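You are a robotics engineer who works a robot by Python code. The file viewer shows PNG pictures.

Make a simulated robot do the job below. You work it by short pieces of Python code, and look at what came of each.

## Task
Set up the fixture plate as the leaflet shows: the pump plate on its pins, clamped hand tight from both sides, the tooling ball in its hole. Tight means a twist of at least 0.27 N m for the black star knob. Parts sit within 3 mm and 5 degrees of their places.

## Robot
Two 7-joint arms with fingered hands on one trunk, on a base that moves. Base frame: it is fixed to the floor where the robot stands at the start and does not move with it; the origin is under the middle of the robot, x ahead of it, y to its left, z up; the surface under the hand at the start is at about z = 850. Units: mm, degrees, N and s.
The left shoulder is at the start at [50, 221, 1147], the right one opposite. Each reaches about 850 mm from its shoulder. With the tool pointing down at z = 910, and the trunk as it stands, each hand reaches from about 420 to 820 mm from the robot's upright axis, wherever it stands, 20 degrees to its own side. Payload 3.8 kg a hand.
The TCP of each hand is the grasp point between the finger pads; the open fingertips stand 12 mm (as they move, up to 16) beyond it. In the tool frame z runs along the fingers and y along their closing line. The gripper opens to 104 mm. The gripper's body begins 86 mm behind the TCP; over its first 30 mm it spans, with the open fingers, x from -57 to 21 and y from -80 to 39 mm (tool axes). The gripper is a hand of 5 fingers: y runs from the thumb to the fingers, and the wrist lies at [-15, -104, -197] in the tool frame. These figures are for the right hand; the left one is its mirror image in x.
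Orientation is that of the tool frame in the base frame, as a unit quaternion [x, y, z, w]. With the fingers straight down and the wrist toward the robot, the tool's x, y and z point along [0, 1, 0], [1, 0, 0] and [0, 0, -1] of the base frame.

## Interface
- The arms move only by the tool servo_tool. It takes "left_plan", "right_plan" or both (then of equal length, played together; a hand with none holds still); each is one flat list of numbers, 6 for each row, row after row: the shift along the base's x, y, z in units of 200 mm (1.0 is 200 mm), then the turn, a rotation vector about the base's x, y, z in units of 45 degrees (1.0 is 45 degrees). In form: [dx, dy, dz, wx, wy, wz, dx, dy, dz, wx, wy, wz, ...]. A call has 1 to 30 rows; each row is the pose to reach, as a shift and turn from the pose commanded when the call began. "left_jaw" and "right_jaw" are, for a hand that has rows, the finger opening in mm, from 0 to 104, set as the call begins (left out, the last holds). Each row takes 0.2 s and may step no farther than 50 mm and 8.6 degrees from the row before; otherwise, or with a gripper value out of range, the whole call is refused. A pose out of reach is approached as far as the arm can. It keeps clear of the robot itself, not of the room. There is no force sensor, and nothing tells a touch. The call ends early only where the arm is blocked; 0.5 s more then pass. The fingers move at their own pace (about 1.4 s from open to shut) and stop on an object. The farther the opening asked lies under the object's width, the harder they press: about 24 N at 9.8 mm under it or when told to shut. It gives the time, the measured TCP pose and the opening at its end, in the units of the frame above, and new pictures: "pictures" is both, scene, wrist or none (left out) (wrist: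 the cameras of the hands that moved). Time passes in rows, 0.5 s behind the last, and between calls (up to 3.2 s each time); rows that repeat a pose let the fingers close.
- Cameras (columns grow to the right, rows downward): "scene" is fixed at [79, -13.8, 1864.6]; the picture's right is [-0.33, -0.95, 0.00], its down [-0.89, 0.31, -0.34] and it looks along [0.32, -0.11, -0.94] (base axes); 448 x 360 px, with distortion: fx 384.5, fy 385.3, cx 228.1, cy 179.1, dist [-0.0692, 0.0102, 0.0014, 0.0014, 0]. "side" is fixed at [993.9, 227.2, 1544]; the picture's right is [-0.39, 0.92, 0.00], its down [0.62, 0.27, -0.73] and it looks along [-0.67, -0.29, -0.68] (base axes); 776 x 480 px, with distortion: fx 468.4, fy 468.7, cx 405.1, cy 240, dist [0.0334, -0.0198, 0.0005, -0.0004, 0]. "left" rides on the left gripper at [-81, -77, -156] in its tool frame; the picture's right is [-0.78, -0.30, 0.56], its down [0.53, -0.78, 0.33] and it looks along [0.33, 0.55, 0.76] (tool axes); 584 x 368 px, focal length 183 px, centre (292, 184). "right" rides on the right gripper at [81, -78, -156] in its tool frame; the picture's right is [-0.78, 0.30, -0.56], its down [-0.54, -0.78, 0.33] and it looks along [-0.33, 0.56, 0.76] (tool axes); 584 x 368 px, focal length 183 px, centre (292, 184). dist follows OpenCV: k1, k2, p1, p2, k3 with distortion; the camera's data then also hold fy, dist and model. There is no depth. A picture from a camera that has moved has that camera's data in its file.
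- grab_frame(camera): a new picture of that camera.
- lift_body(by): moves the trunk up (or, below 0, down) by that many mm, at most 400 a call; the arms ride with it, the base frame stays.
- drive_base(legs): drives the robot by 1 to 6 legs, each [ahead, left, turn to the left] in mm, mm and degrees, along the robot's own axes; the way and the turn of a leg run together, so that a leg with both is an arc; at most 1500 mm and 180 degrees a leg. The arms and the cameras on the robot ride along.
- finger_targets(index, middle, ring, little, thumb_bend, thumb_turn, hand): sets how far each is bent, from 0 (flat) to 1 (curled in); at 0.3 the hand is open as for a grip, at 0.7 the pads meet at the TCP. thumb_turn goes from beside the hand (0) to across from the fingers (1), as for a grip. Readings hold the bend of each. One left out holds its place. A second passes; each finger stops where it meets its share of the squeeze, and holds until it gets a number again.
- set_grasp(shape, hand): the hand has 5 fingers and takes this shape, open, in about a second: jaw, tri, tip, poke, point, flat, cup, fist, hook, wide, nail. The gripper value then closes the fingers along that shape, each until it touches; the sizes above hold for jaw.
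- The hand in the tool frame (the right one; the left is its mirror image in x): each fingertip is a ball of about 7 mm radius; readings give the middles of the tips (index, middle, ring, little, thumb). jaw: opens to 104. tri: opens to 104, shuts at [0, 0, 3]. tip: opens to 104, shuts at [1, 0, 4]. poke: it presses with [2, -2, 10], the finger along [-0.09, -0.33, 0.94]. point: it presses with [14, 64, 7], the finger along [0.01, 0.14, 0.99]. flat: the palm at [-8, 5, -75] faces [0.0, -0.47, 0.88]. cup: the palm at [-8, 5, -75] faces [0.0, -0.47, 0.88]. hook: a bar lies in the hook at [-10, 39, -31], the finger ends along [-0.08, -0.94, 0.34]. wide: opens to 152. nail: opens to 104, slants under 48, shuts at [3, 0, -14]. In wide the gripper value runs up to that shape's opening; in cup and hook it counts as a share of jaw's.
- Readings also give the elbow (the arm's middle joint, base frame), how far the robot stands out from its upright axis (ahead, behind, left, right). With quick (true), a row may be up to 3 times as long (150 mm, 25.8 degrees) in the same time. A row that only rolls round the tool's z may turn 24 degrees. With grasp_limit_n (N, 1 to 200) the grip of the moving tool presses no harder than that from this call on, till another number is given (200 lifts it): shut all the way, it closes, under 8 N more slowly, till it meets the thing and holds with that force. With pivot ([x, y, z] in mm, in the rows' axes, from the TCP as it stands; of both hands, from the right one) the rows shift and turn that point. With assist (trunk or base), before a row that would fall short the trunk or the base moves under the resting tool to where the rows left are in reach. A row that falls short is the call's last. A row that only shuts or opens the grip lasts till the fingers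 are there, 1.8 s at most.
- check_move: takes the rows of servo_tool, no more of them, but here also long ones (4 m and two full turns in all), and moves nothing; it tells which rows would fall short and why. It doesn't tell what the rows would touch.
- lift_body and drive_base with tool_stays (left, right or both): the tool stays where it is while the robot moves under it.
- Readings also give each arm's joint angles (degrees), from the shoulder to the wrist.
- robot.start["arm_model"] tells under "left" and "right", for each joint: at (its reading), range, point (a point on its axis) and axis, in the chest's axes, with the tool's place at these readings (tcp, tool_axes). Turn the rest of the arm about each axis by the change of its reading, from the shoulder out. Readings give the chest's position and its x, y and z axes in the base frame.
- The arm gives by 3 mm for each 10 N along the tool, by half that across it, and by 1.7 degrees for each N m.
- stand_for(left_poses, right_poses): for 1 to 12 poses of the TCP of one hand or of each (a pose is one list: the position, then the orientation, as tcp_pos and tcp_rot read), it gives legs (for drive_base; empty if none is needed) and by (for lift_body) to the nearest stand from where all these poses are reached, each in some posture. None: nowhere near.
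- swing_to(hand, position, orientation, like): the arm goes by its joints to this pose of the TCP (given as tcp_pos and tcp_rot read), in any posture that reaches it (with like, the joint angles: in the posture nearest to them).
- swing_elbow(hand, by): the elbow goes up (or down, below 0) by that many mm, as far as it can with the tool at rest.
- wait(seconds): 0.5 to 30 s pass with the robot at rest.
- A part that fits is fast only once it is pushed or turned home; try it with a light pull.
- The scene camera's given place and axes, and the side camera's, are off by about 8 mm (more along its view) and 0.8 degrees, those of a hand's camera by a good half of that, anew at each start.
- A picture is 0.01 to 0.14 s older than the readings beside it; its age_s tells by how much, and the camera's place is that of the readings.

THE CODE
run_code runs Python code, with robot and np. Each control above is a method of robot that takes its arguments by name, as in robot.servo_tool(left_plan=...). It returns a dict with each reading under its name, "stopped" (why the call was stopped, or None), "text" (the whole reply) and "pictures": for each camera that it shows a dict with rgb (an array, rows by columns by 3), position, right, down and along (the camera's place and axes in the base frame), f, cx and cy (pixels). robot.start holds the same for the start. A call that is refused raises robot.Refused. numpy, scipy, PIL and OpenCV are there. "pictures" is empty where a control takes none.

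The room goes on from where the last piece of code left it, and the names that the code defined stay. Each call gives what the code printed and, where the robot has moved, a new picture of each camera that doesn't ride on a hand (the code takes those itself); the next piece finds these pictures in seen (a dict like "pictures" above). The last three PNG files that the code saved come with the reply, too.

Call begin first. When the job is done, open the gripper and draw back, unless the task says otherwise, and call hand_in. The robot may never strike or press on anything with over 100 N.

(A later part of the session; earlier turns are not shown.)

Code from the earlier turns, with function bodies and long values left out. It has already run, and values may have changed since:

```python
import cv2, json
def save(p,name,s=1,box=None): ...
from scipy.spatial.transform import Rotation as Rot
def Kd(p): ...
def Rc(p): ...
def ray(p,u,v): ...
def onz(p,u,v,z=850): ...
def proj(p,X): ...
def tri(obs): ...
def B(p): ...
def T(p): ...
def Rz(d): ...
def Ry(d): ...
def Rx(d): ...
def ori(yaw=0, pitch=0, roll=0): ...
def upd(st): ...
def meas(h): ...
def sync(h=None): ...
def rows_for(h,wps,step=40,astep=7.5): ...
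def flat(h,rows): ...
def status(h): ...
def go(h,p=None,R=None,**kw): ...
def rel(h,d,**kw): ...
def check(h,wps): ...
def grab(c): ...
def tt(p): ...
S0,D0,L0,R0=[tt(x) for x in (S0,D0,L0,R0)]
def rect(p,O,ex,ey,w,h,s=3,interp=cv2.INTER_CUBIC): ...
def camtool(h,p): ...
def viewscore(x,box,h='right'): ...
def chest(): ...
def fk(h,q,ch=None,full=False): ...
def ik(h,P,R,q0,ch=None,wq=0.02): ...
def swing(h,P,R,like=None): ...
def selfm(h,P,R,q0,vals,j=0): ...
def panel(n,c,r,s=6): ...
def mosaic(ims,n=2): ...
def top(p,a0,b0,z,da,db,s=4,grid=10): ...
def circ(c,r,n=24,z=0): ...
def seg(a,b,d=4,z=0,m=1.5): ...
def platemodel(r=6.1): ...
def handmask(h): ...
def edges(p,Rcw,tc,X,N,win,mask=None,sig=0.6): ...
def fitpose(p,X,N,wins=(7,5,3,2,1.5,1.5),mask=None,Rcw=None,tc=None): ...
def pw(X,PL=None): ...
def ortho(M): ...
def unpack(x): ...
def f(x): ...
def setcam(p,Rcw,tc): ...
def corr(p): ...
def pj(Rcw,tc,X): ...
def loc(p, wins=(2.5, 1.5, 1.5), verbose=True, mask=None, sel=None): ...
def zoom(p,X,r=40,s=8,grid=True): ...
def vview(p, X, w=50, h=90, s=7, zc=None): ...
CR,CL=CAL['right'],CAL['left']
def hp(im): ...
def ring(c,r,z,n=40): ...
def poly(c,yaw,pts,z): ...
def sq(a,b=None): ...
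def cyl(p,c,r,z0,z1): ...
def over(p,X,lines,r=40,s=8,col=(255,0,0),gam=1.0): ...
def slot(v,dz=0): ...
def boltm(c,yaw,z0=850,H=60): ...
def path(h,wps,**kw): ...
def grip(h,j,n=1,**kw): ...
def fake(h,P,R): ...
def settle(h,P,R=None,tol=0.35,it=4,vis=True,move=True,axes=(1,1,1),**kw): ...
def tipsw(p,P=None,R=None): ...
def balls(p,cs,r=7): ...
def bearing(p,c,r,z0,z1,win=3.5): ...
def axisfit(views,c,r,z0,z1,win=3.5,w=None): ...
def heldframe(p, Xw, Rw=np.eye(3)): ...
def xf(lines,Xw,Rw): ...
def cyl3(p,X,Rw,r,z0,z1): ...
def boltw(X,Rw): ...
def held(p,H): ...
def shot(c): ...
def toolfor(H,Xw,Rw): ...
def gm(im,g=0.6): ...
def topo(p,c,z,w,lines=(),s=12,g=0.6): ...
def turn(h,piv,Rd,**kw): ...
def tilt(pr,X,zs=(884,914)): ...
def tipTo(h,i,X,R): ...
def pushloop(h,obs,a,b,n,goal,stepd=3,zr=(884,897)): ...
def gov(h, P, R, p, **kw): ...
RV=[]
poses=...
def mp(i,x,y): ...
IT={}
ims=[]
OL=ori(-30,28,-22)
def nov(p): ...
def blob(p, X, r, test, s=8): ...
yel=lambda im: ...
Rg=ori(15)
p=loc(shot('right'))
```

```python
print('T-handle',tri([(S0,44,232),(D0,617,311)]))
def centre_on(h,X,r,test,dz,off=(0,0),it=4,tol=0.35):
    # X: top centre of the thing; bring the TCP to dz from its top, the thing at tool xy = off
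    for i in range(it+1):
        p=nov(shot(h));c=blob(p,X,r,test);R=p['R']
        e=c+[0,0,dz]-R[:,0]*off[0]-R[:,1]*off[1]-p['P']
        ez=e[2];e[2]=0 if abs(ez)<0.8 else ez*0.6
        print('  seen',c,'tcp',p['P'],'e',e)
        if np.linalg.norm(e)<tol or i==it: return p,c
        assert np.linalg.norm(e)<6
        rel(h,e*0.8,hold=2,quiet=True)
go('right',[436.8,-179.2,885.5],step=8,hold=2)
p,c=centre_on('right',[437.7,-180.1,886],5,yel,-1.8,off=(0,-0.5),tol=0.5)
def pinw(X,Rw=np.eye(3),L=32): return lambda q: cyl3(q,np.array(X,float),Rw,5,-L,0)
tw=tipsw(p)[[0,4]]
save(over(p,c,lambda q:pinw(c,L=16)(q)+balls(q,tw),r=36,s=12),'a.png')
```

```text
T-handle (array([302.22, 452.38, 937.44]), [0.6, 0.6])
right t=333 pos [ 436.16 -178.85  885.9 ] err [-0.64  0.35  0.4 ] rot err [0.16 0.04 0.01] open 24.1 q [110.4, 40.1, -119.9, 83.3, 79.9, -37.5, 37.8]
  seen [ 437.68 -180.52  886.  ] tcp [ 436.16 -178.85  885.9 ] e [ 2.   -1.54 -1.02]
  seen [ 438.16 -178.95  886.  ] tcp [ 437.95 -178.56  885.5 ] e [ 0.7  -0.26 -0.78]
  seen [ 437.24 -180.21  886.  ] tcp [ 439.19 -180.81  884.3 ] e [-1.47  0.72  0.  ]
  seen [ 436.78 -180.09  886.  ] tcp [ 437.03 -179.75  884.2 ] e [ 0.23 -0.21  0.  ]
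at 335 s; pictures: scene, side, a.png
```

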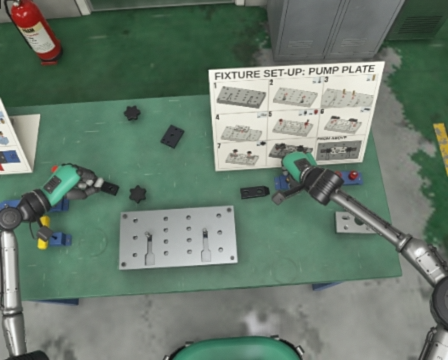

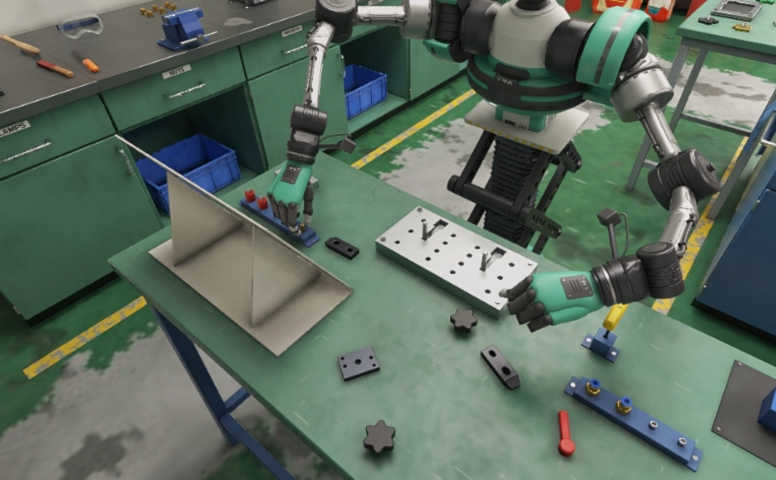

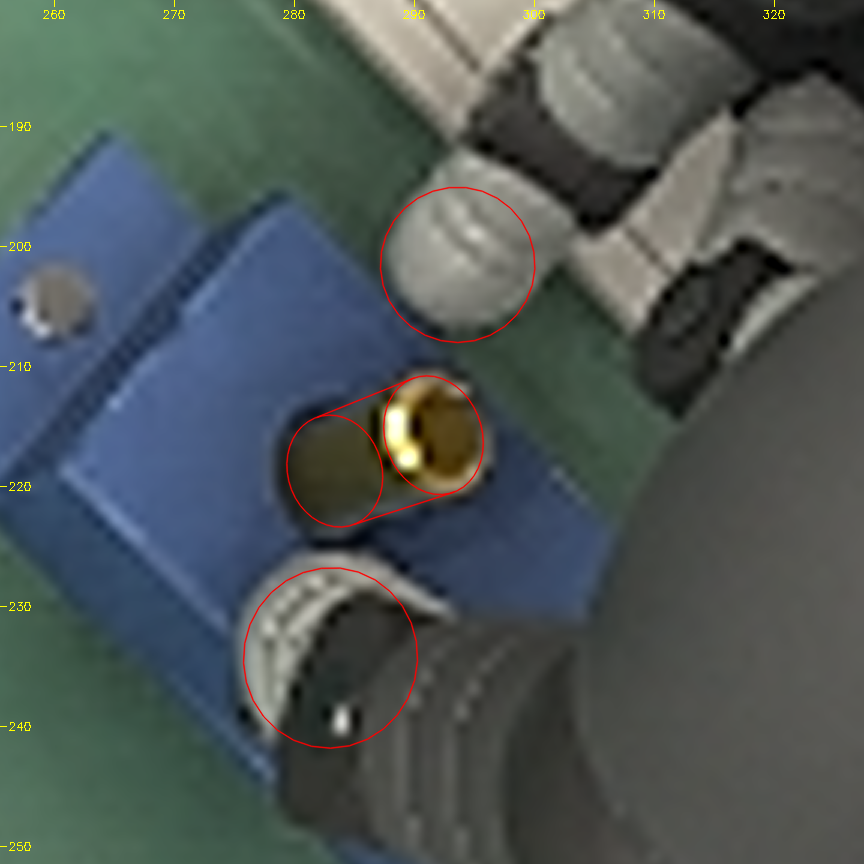

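```python
grip('right',15,2);grip('right',0,6,grasp_limit_n=7)
p=nov(shot('right'));H=heldframe(p,blob(p,c,5,yel));print(H[0])
ims=[over(p,p['P'],pinw(*held(p,H),L=16),r=30,s=10)]
rel('right',[0,0,8],step=2,hold=1);p=nov(shot('right'));ims.append(over(p,p['P'],pinw(*held(p,H),L=24),r=30,s=10));print(p['tips'])
rel('right',[0,0,22],step=3,hold=1);p=nov(shot('right'));ims.append(over(p,p['P'],pinw(*held(p,H),L=32),r=30,s=10));print(p['tips'])
save(mosaic(ims,3),'a.png')
```

```text
right jaw 15 open 13.6 tips [[-0.4, 14.5, 3.7], [-7.7, -2.6, -46.5], [-25.3, -7.2, -56.0], [-35.5, -9.6, -62.0], [-0.2, -16.1, 3.6]] [0.64, 0.93, 0.95, 0.96, 0.65, 1.0]
right jaw 0 open 7.1 tips [[1.1, 9.9, 4.7], [-8.7, -2.9, -57.3], [-24.3, -6.1, -64.7], [-35.2, -7.6, -68.3], [-0.4, -8.4, 3.2]] [0.67, 1.0, 1.0, 1.0, 0.68, 1.0]
[ 4.61  6.79 -1.89]
right t=340 pos [ 437.66 -179.78  892.  ] err [-0.13  0.28 -0.06] rot err [0.16 0.04 0.01] open 7.1 q [110.6, 40.3, -119.2, 83.0, 80.6, -38.3, 36.7]
[[  1.1   9.9   4.7]
 [ -7.5  -3.1 -59.3]
 [-25.8  -4.9 -66.2]
 [-36.9  -5.  -71.7]
 [ -0.4  -8.4   3.2]]
right t=341 pos [ 436.43 -179.08  914.6 ] err [-1.36  0.98  0.54] rot err [0.16 0.04 0.01] open 7.1 q [112.3, 41.0, -117.7, 83.8, 82.2, -40.8, 35.3]
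[[  1.1   9.9   4.7]
 [ -7.5  -3.1 -59.3]
 [-25.8  -4.9 -66.2]
 [-36.9  -5.  -71.7]
 [ -0.4  -8.4   3.2]]
at 341 s; pictures: scene, side, a.png
```

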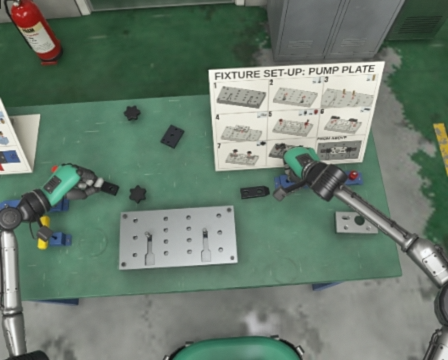

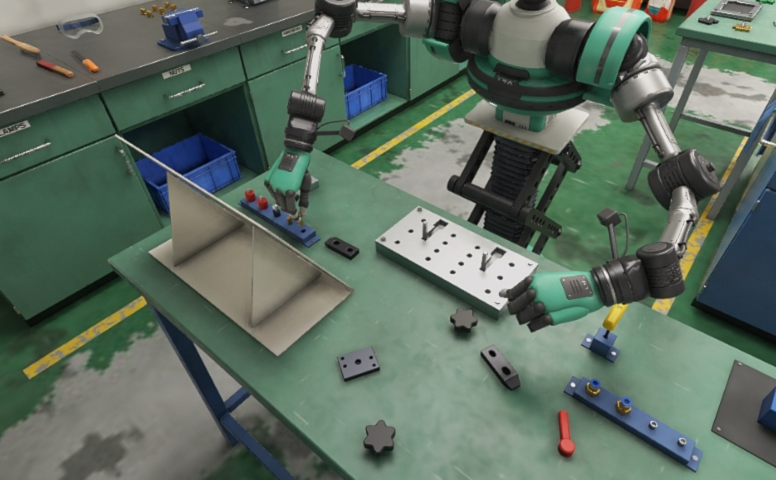

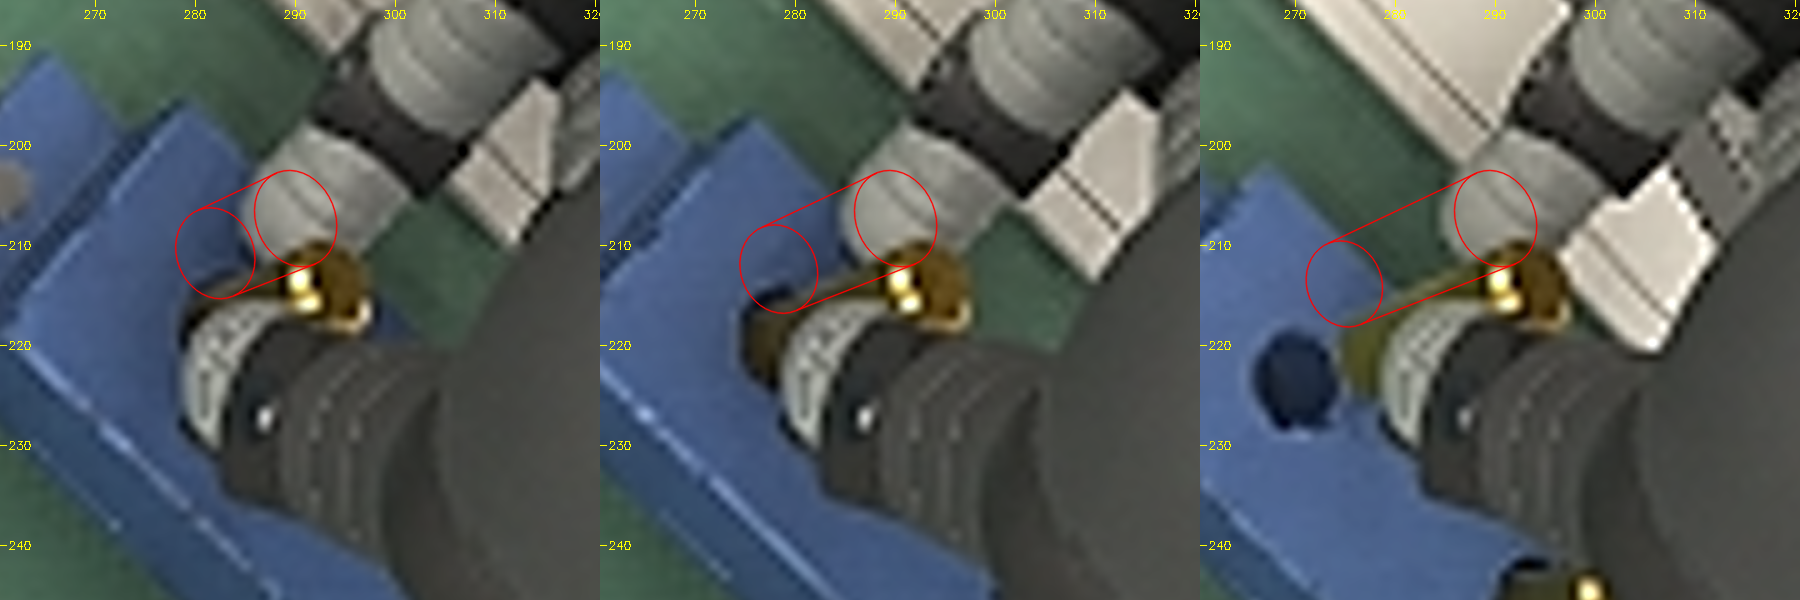

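```python
hole=pw([20,30,0]);Rg=ori(15)
H=(np.array([-0.2,0.8,-2.0]),Rg.T)
print(check('right',[([437,-180,975],Rg),([hole[0],hole[1],975],Rg),([hole[0],hole[1],895],Rg)])[:100])
path('right',[([437,-180,975],Rg),([hole[0],hole[1],975],Rg),([hole[0]-1,hole[1],935],Rg)],step=22)
P,R=toolfor(H,hole+[0,0,32+7],np.eye(3))
go('right',P,R,step=6,hold=2)
p=settle('right',P,R,tol=0.5,it=3);pl=loc(shot('left'))
X,Rw=held(p,H);print(X)
save(np.hstack([over(q,X-[0,0,16],lambda q:pinw(X,Rw)(q)+[ring(hole,5.9,hole[2])],r=32,s=10) for q in(p,pl)]+[vview(pl,X-[0,0,16],w=50,h=64,s=10)]),'a.png');save(pl,'b.png',2)
```

```text
every row is in reach
right fingertips at the last pose, as now bent (base frame): [[359.0, 67.0, 89
right t=346 pos [318.14 156.51 935.9 ] err [0.23 0.63 0.9 ] rot err [0.   0.   0.01] open 5.5 q [114.1, -1.5, -110.7, 81.7, 71.9, -59.3, 78.4]
right t=347 pos [317.84 154.98 918.9 ] err [-0.25 -0.9   0.13] rot err [0.16 0.04 0.01] open 5.7 q [111.2, -1.4, -110.3, 81.5, 68.7, -59.5, 79.2]
settled right [318.34 155.83 919.11] e [-0.25  0.04 -0.34] rot [-0.34 -0.12 -0.03] it 1
loc left n 287 d [ 1.07  0.39 -0.06 -0.04 -0.06  0.12] vs cmd [-2.5  -0.2  -0.86]
[319.17 155.84 921.11]
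at 348 s; pictures: scene, side, a.png, b.png
```

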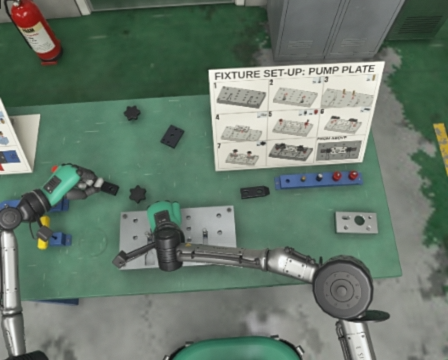

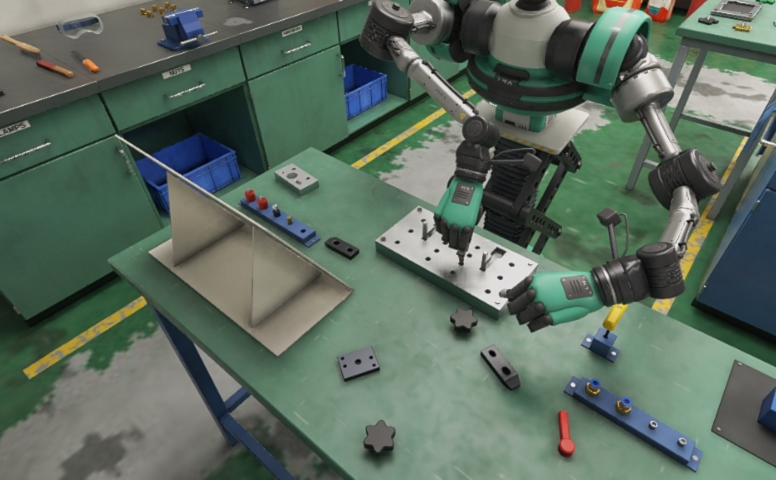

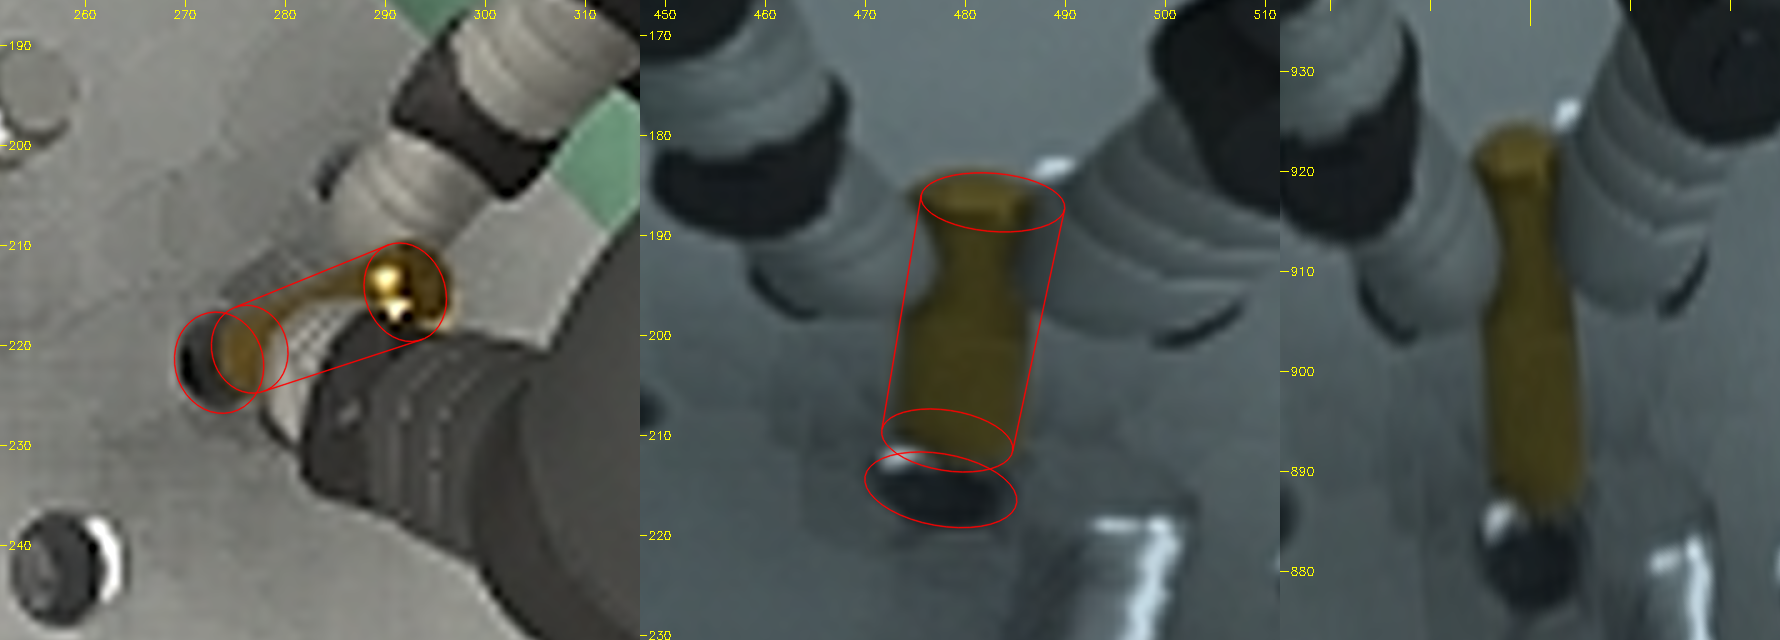

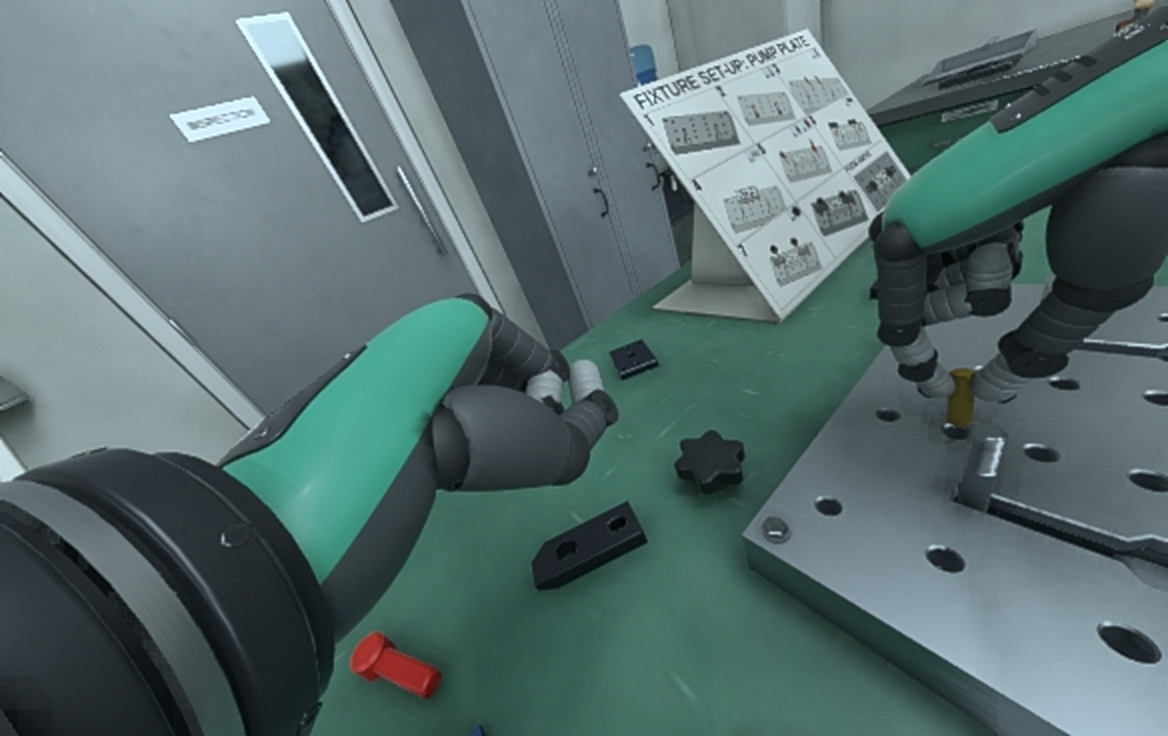

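```python
def axisR(d):
    d=np.array(d,float);d/=np.linalg.norm(d);ax=np.cross([0,0,1.],d);return Rot.from_rotvec(ax/max(np.linalg.norm(ax),1e-9)*np.arccos(d[2])).as_matrix()
Xt=X+[0.9,-0.5,0];Xb=X+[-0.7,0.4,-32]
H=heldframe(p,Xt,axisR(Xt-Xb))
P,R=toolfor(H,hole+[0,0,32+3],np.eye(3))
gov('right',P,R,p,hold=2,astep=2)
p=settle('right',P,R,tol=0.35,it=4);pl=loc(shot('left'))
X,Rw=held(p,H);print(X,p['tips'])
def pinshow(X,Rw,hole,L=32): return np.hstack([over(q,X-[0,0,16],lambda q:pinw(X,Rw,L)(q)+[ring(hole,5.9,hole[2])],r=32,s=10) for q in(p,pl)]+[vview(pl,[hole[0],hole[1],X[2]-16],w=50,h=64,s=10)])
save(pinshow(X,Rw,hole),'a.png')
```

```text
right t=349 pos [318.04 155.76 913.4 ] err [ 0.07 -0.07 -0.66] rot err [ 0.07 -0.14  0.03] open 5.7 q [108.1, -1.9, -109.1, 82.0, 62.0, -62.9, 80.7]
settled right [317.37 156.33 914.85] e [-0.08  0.   -0.18] rot [-0.03  0.03  0.02] it 2
loc left n 273 d [ 0.38 -0.46  0.83 -0.14 -0.03  0.09] vs cmd [-2.17 -0.24 -1.57]
[319.   155.89 916.95] [[  1.1   9.9   4.7]
 [ -7.8  -1.3 -59.2]
 [-25.8  -2.9 -65.2]
 [-36.9  -5.  -71.7]
 [ -0.7  -9.2   2.8]]
at 350 s; pictures: scene, side, a.png
```

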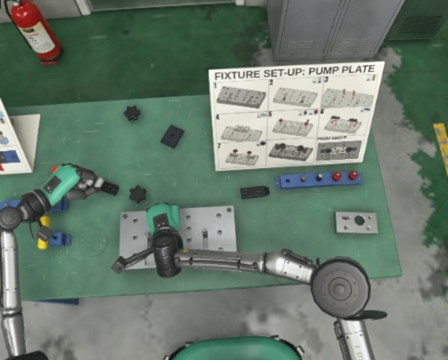

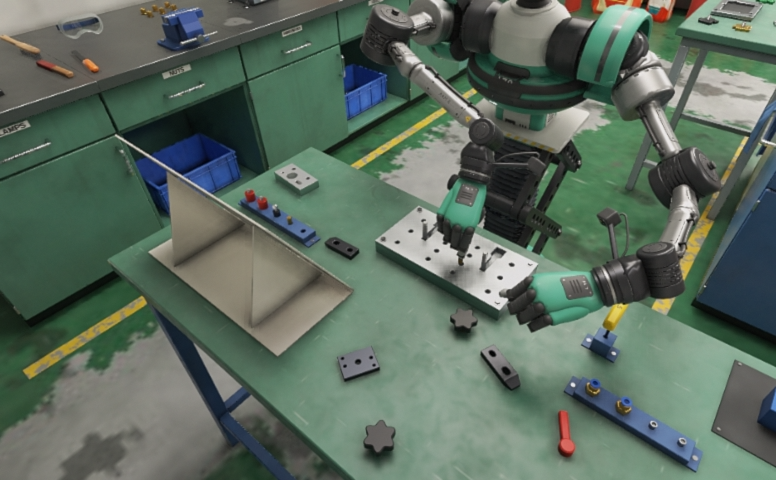

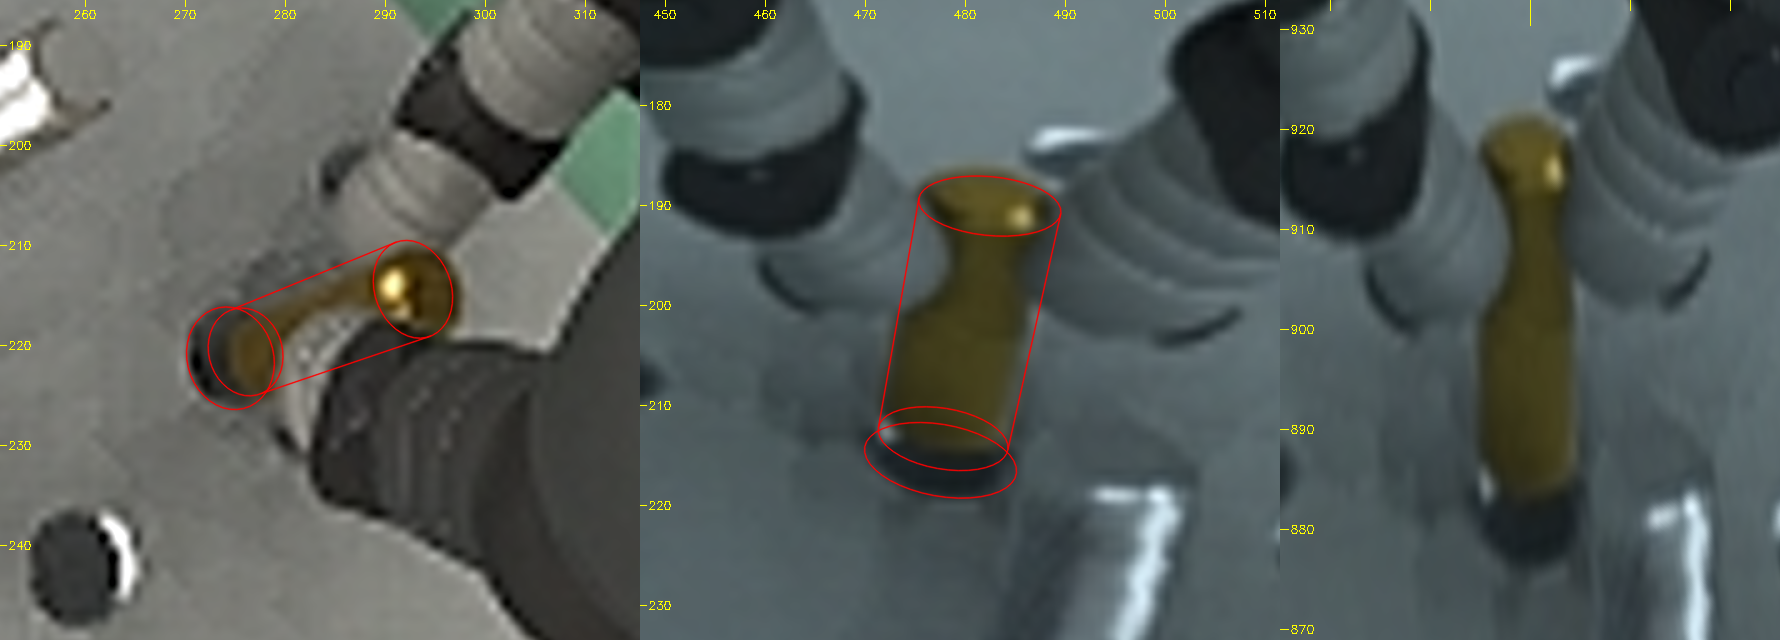

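```python
rel('right',[0.1,0.3,-9],step=1.5,hold=2)
p=loc(shot('right'));pl=loc(shot('left'));X,Rw=held(p,H);print(X,p['tips'])
save(pinshow(X,Rw,hole),'a.png')
```

```text
right t=352 pos [317.03 155.68 906.3 ] err [-1.11  0.24  0.95] rot err [ 0.27 -0.09  0.02] open 7.2 q [105.4, -1.4, -107.8, 81.7, 59.6, -63.5, 80.4]
loc right n 377 d [-0.03  0.48 -0.75  0.09  0.01  0.01] vs cmd [-1.14  0.72  0.2 ]
loc left n 293 d [ 0.4  -0.58  0.91 -0.06 -0.01  0.06] vs cmd [-2.13 -0.46 -1.49]
[318.62 155.72 907.65] [[  0.7   9.4   3. ]
 [ -7.8  -1.3 -59.2]
 [-25.8  -2.9 -65.2]
 [-36.9  -5.  -71.7]
 [ -0.7  -9.2   2.8]]
at 352 s; pictures: scene, side, a.png
```

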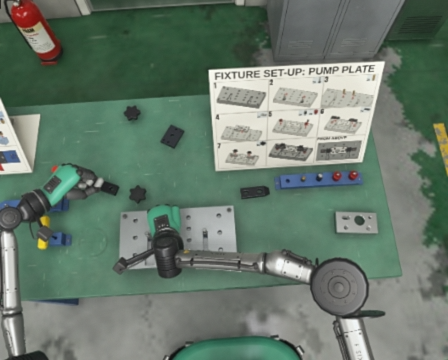

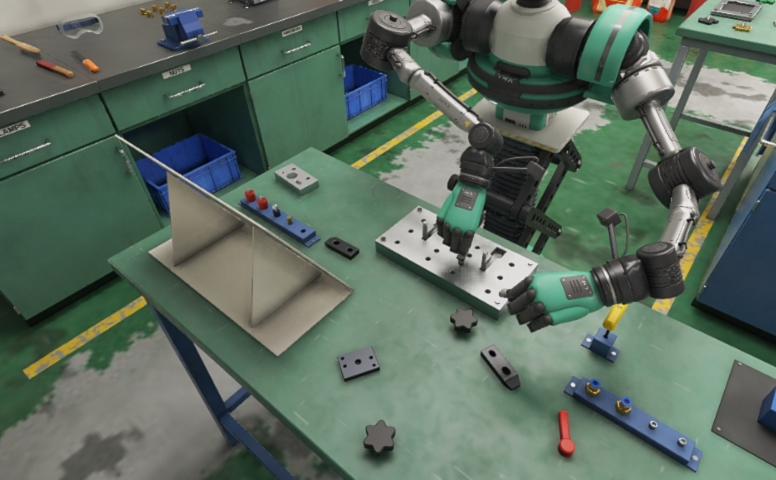

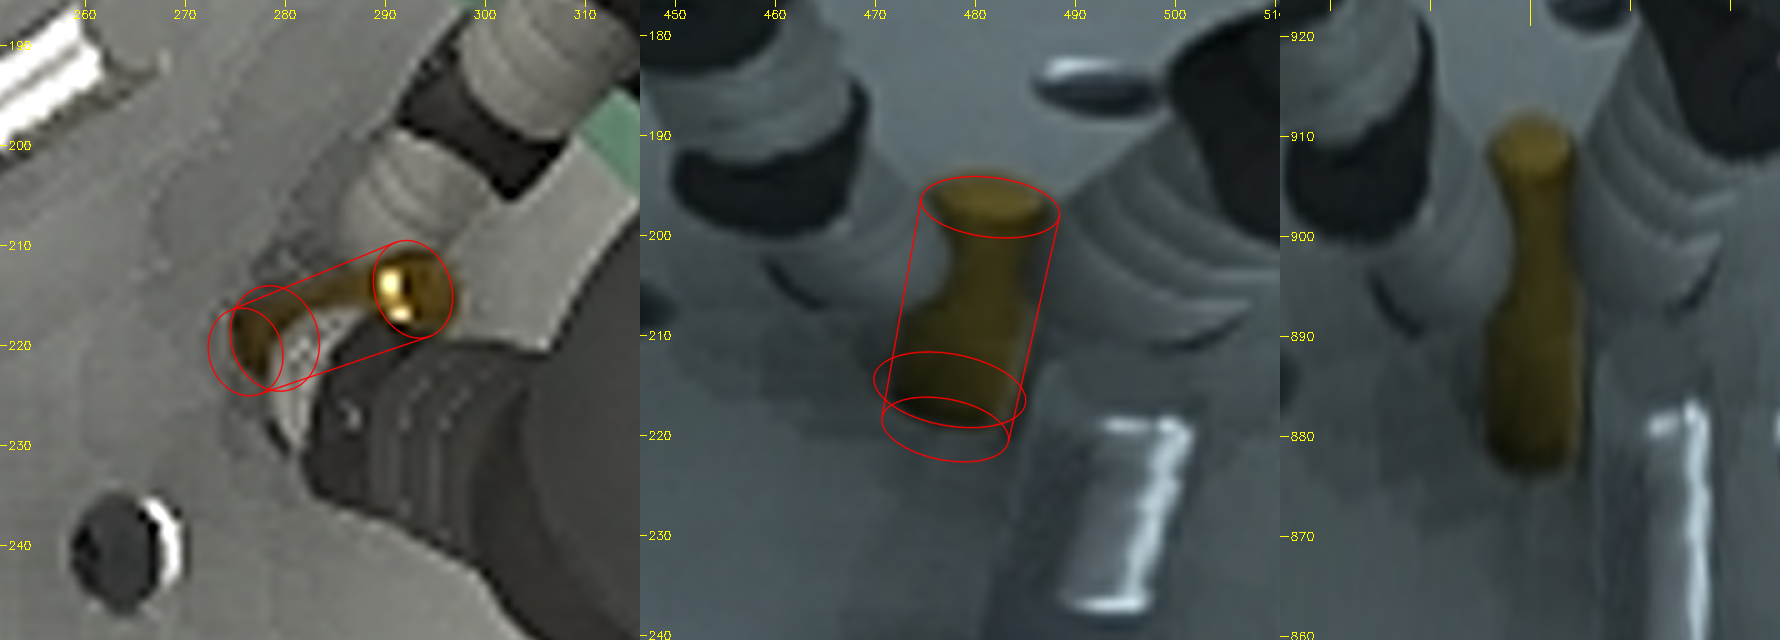

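```python
rel('right',[0.3,0.1,-10],step=1.5,hold=2)
p=loc(shot('right'));pl=loc(shot('left'));X,Rw=held(p,H);print(X,p['tips'])
save(pinshow(X,Rw,hole),'a.png')
```

```text
right t=354 pos [316.85 156.67 897.  ] err [-1.58  1.13  1.65] rot err [ 0.27 -0.1  -0.23] open 7.2 q [104.4, -1.7, -108.4, 81.3, 58.6, -63.0, 81.0]
loc right n 343 d [ 0.05  0.12 -0.72  0.07  0.01  0.2 ] vs cmd [-1.54  1.25  0.93]
loc left n 292 d [ 0.11  0.23 -0.27 -0.03 -0.09  0.09] vs cmd [-2.45 -0.29 -0.97]
[318.52 156.35 898.38] [[  0.7   9.4   3. ]
 [ -7.8  -1.3 -59.2]
 [-25.8  -2.9 -65.2]
 [-36.9  -5.  -71.7]
 [ -0.7  -9.2   2.8]]
at 354 s; pictures: scene, side, a.png
```

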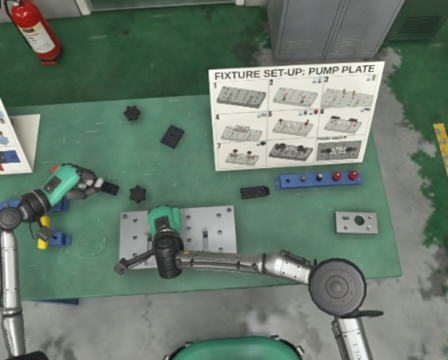

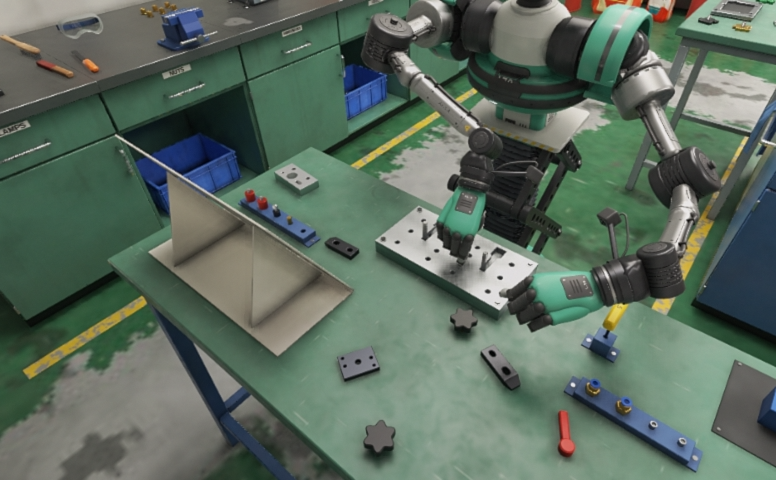

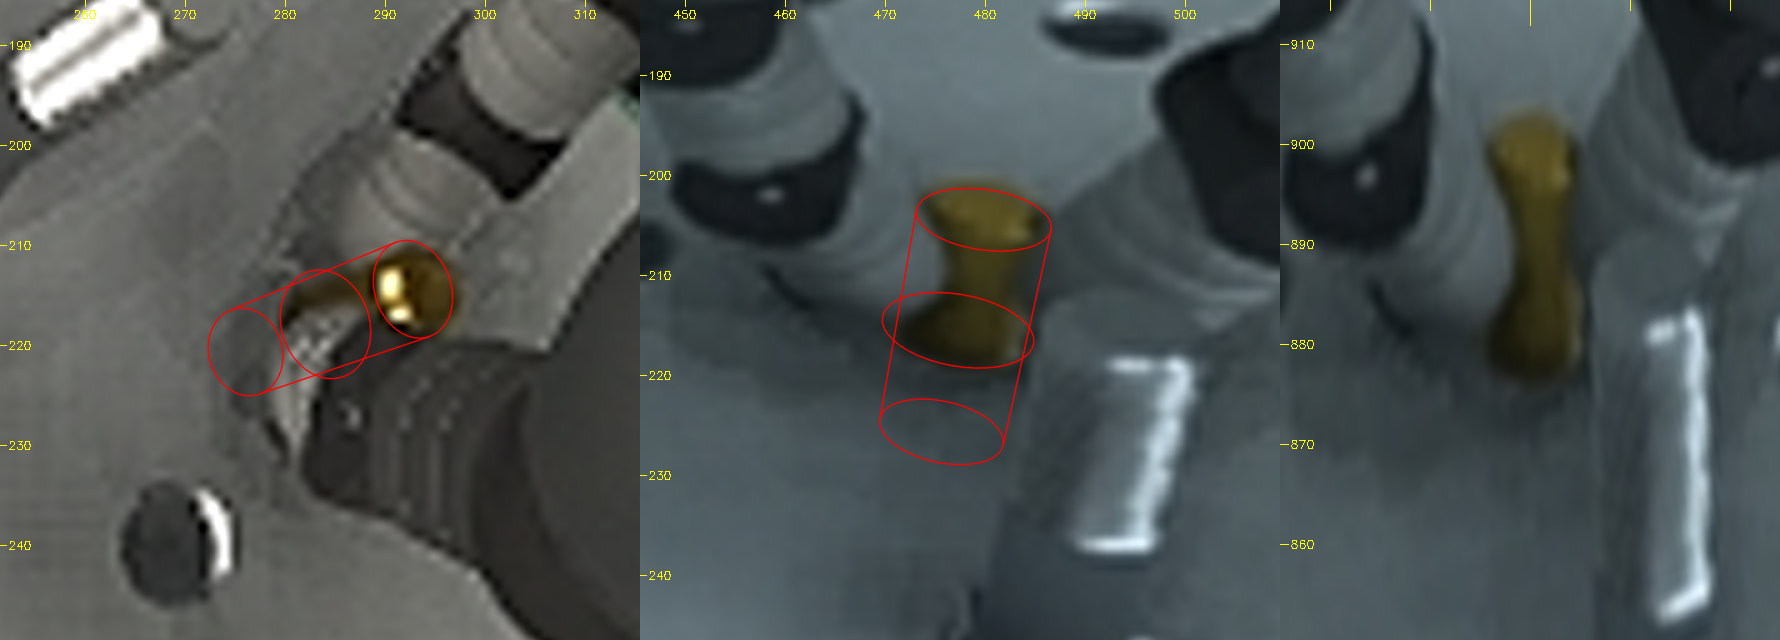

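```python
rel('right',[0,0,-1.5],step=1,hold=2)
p=loc(shot('right'));pl=loc(shot('left'));X,Rw=held(p,H);print(X,p['tips'])
im1=vview(pl,[hole[0],hole[1],885],w=50,h=50,s=10)
grip('right',15,3);grip('right',24,2)
rel('right',[0,0,25],step=8,hold=1)
p=loc(shot('right'));pl=loc(shot('left'))
X=hole+[0,0,16]
hs=[pw([u,v,0]) for u,v in[(20,30),(-10,30),(-40,30)]]
save(np.vstack([np.hstack([im1,vview(pl,[hole[0],hole[1],885],w=50,h=50,s=10),over(p,X,pinw(X,L=16),r=25,s=10)]),np.hstack([over(q,c,[ring(c,5.9,c[2]),ring(c,5.3,c[2]-16)],r=25,s=10) for q,c in[(CR[3],hs[0]),(CR[7],hs[2]),(CL[7],hs[1])]])]),'a.png')
```

```text
right t=355 pos [318.47 157.95 896.4 ] err [0.04 2.41 2.55] rot err [ 0.27 -0.09 -0.15] open 7.2 q [103.5, -1.4, -107.1, 81.1, 57.7, -63.8, 80.1]
loc right n 339 d [-0.79 -0.54 -0.48  0.06 -0.03  0.2 ] vs cmd [-0.76  1.87  2.07]
loc left n 293 d [ 0.18  0.17 -0.31  0.06 -0.06  0.04] vs cmd [-2.55 -0.5  -0.61]
[319.3  156.97 898.02] [[  1.2   8.1   2.9]
 [ -7.8  -1.3 -59.2]
 [-25.8  -2.9 -65.2]
 [-36.9  -5.  -71.7]
 [ -0.7  -9.2   2.8]]
right jaw 15 open 15.0 tips [[1.2, 11.4, 4.3], [-7.8, -1.3, -59.2], [-25.8, -2.9, -65.2], [-36.9, -5.0, -71.7], [0.1, -15.0, 3.7]] [0.66, 1.0, 1.0, 1.0, 0.64, 1.0]
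right jaw 24 open 26.3 tips [[0.7, 18.8, 4.1], [-8.5, -4.5, -47.2], [-25.8, -7.7, -56.3], [-37.2, -8.1, -61.7], [-0.6, -20.6, 2.0]] [0.6, 0.93, 0.95, 0.96, 0.6, 1.0]
right t=359 pos [319.15 157.   919.4 ] err [0.71 1.45 0.55] rot err [ 0.16 -0.29 -0.06] open 25.5 q [105.1, -0.8, -104.9, 81.6, 59.5, -65.6, 78.3]
loc right n 387 d [-0.22  0.8  -0.22  0.19  0.1   0.09] vs cmd [0.5  2.25 0.33]
loc left n 317 d [ 0.13  0.16 -0.19  0.05 -0.04  0.01] vs cmd [-2.21 -0.4  -0.89]
at 359 s; pictures: scene, side, a.png
```

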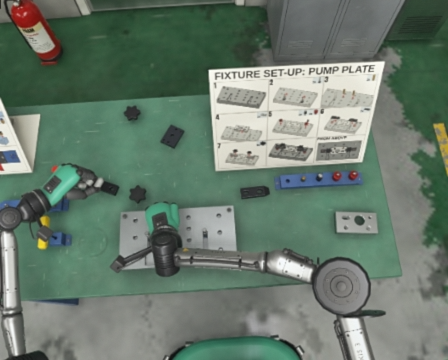

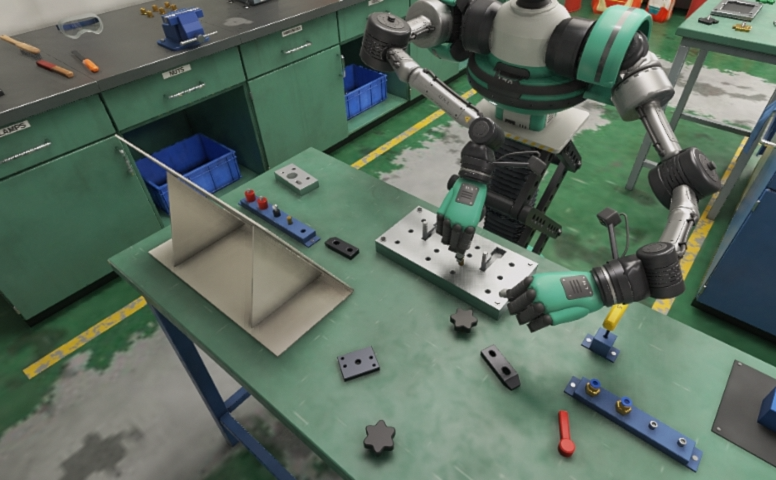

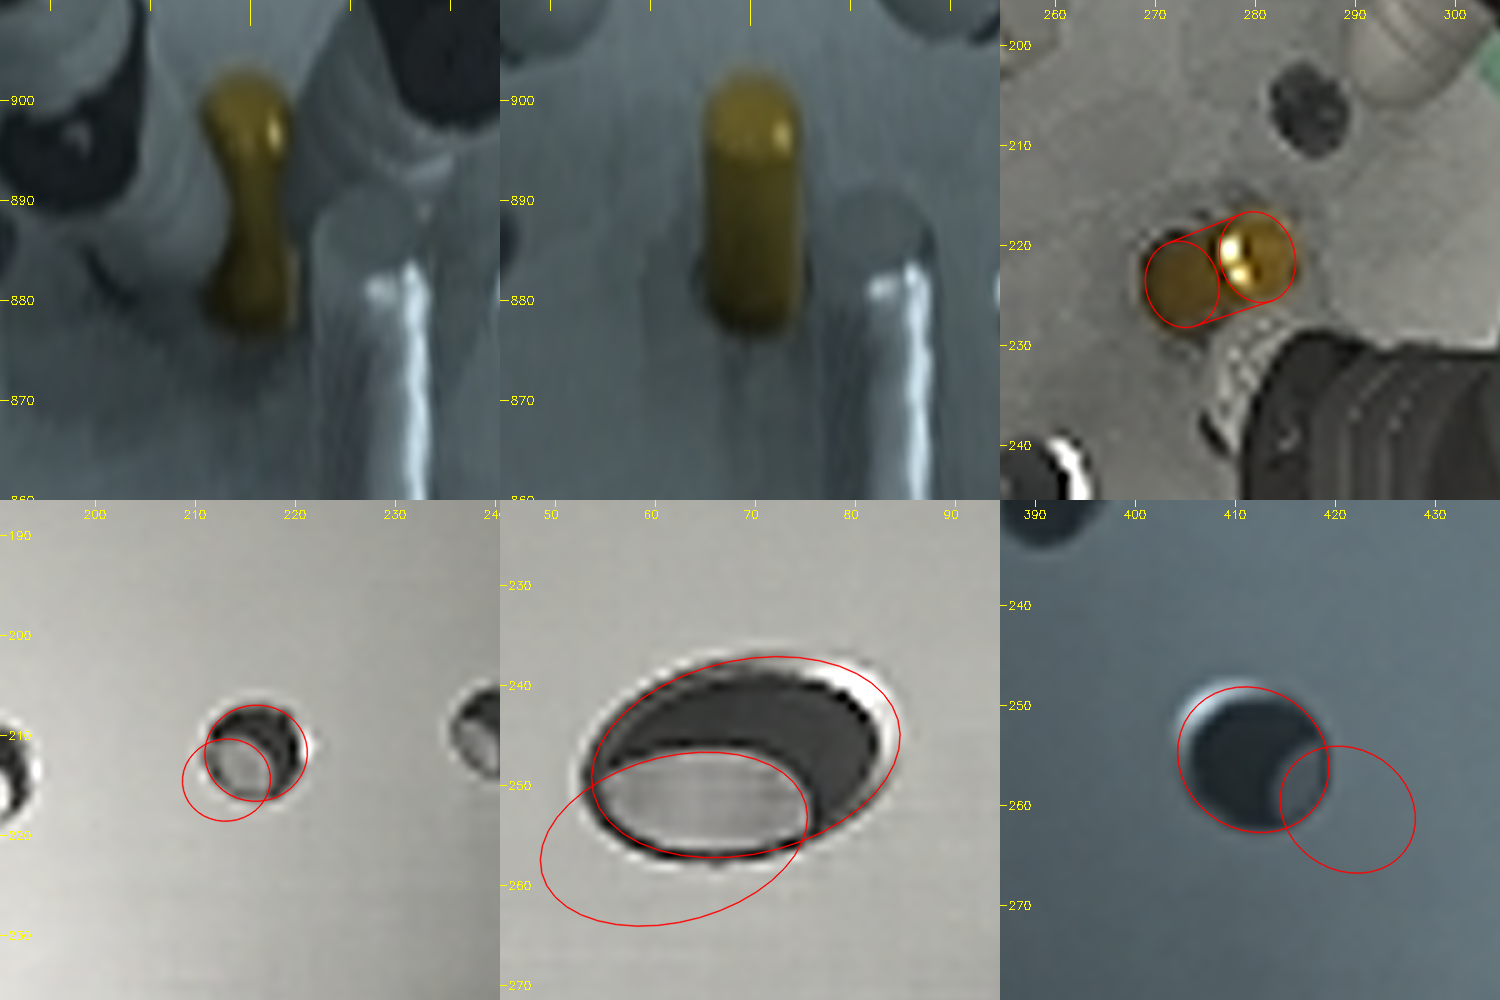

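```python
Rg=ori(15)
path('right',[([320,156,975],Rg),([437,-222,975],Rg),([437,-222.3,915],Rg)],step=35,hold=2)
p=nov(shot('right'));print(blob(p,[437.5,-222,886],5,yel),p['tips'])
rel('right',np.array([437.4,-222.0,885])-p['P'],step=8,hold=2)
p,c=centre_on('right',[437.5,-222,886],5,yel,-1.8,off=(0,-0.3),tol=0.5)
tw=tipsw(p)[[0,4]]
ims=[over(p,c,lambda q:pinw(c,L=16)(q)+balls(q,tw),r=30,s=10)]
save(ims[0],'a.png')
```

```text
right t=363 pos [ 436.71 -221.24  916.2 ] err [-0.29  1.06  1.2 ] rot err [ 0.    0.   -0.15] open 25.8 q [101.7, 48.6, -102.2, 83.6, 77.7, -46.8, 27.0]
[ 438.13 -220.89  886.  ] [[  0.7  18.8   4.1]
 [ -8.5  -4.5 -47.2]
 [-25.8  -7.7 -56.3]
 [-37.2  -8.1 -61.7]
 [ -0.6 -20.6   2. ]]
right t=365 pos [ 437.71 -221.48  884.7 ] err [0.02 1.58 0.9 ] rot err [ 0.1  -0.06 -0.15] open 25.8 q [99.9, 47.6, -104.8, 82.2, 76.4, -42.8, 28.2]
  seen [ 437.6  -221.95  886.  ] tcp [ 437.71 -221.48  884.7 ] e [ 0.18 -0.39  0.  ]
at 365 s; pictures: scene, side, a.png
```

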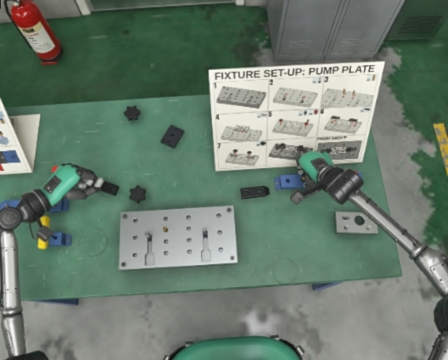

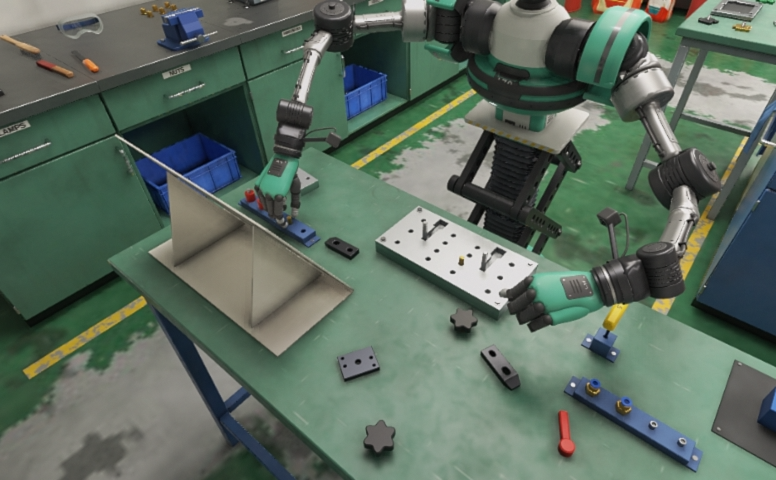

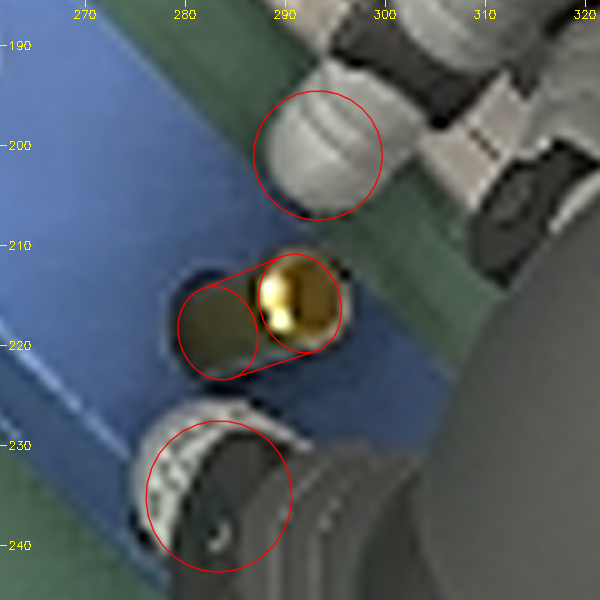

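```python
rel('right',[0.2,-0.4,-0.3],quiet=True)
grip('right',15,2);grip('right',0,6,grasp_limit_n=7)
rel('right',[0,0,28],step=3,hold=1)
go('left',[435,262,962],OL)
hole=pw([20,-30,0]);Rg=ori(20)
H=(np.array([-0.2,0.5,-2.0]),Rg.T)
path('right',[([437,-222,975],None),([hole[0],hole[1],975],Rg),([hole[0]-1,hole[1],935],Rg)],step=22)
P,R=toolfor(H,hole+[0,0,32+6],np.eye(3))
go('right',P,R,step=6,hold=2)
p=settle('right',P,R,tol=0.5,it=3);pl=loc(shot('left'))
X,Rw=held(p,H);print(X,p['tips'])
save(pinshow(X,Rw,hole),'a.png')
```

```text
right jaw 15 open 14.8 tips [[0.7, 15.3, 3.4], [-8.5, -4.5, -47.2], [-24.8, -7.6, -54.8], [-35.4, -7.8, -61.5], [-0.2, -16.3, 3.0]] [0.63, 0.93, 0.95, 0.96, 0.64, 1.0]
right jaw 0 open 4.6 tips [[0.7, 9.0, 3.5], [-8.2, -3.0, -57.5], [-24.5, -5.6, -65.3], [-35.5, -6.3, -70.3], [-0.4, -10.6, 2.5]] [0.67, 1.0, 1.0, 1.0, 0.67, 1.0]
right t=372 pos [ 437.43 -221.98  912.9 ] err [-0.46  1.48  1.4 ] rot err [ 0.1  -0.06 -0.15] open 4.6 q [101.9, 48.4, -103.0, 83.1, 78.0, -46.1, 26.9]
left t=373 pos [432.98 260.69 960.8 ] err [-2.02 -1.31 -1.2 ] rot err [ 0.23 -0.09  0.29] open 0.1 q [49.8, 47.0, -25.2, 73.6, 104.5, -55.5, -35.2]
right t=377 pos [315.61  97.18 934.  ] err [-2.14  1.29 -1.  ] rot err [-0.05  0.15 -0.04] open 4.8 q [107.0, 13.3, -103.7, 93.2, 63.2, -61.5, 70.6]
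right t=378 pos [317.27  97.54 916.8 ] err [-0.94  1.63 -0.97] rot err [-0.05  0.15 -0.04] open 4.7 q [105.4, 13.0, -104.5, 92.6, 61.3, -60.6, 71.4]
settled right [317.85  96.05 917.85] e [ 0.36 -0.14 -0.08] rot [-0.09 -0.11 -0.09] it 1
loc left n 280 d [ 0.06  0.81 -0.14  0.02 -0.05  0.03] vs cmd [-1.94 -0.18 -1.34]
[318.39  96.03 919.85] [[  1.5   7.6   3.6]
 [ -8.3  -2.1 -58.5]
 [-25.   -3.6 -65.9]
 [-37.1  -6.  -71.1]
 [  1.1 -11.1   2.4]]
at 379 s; pictures: scene, side, a.png
```

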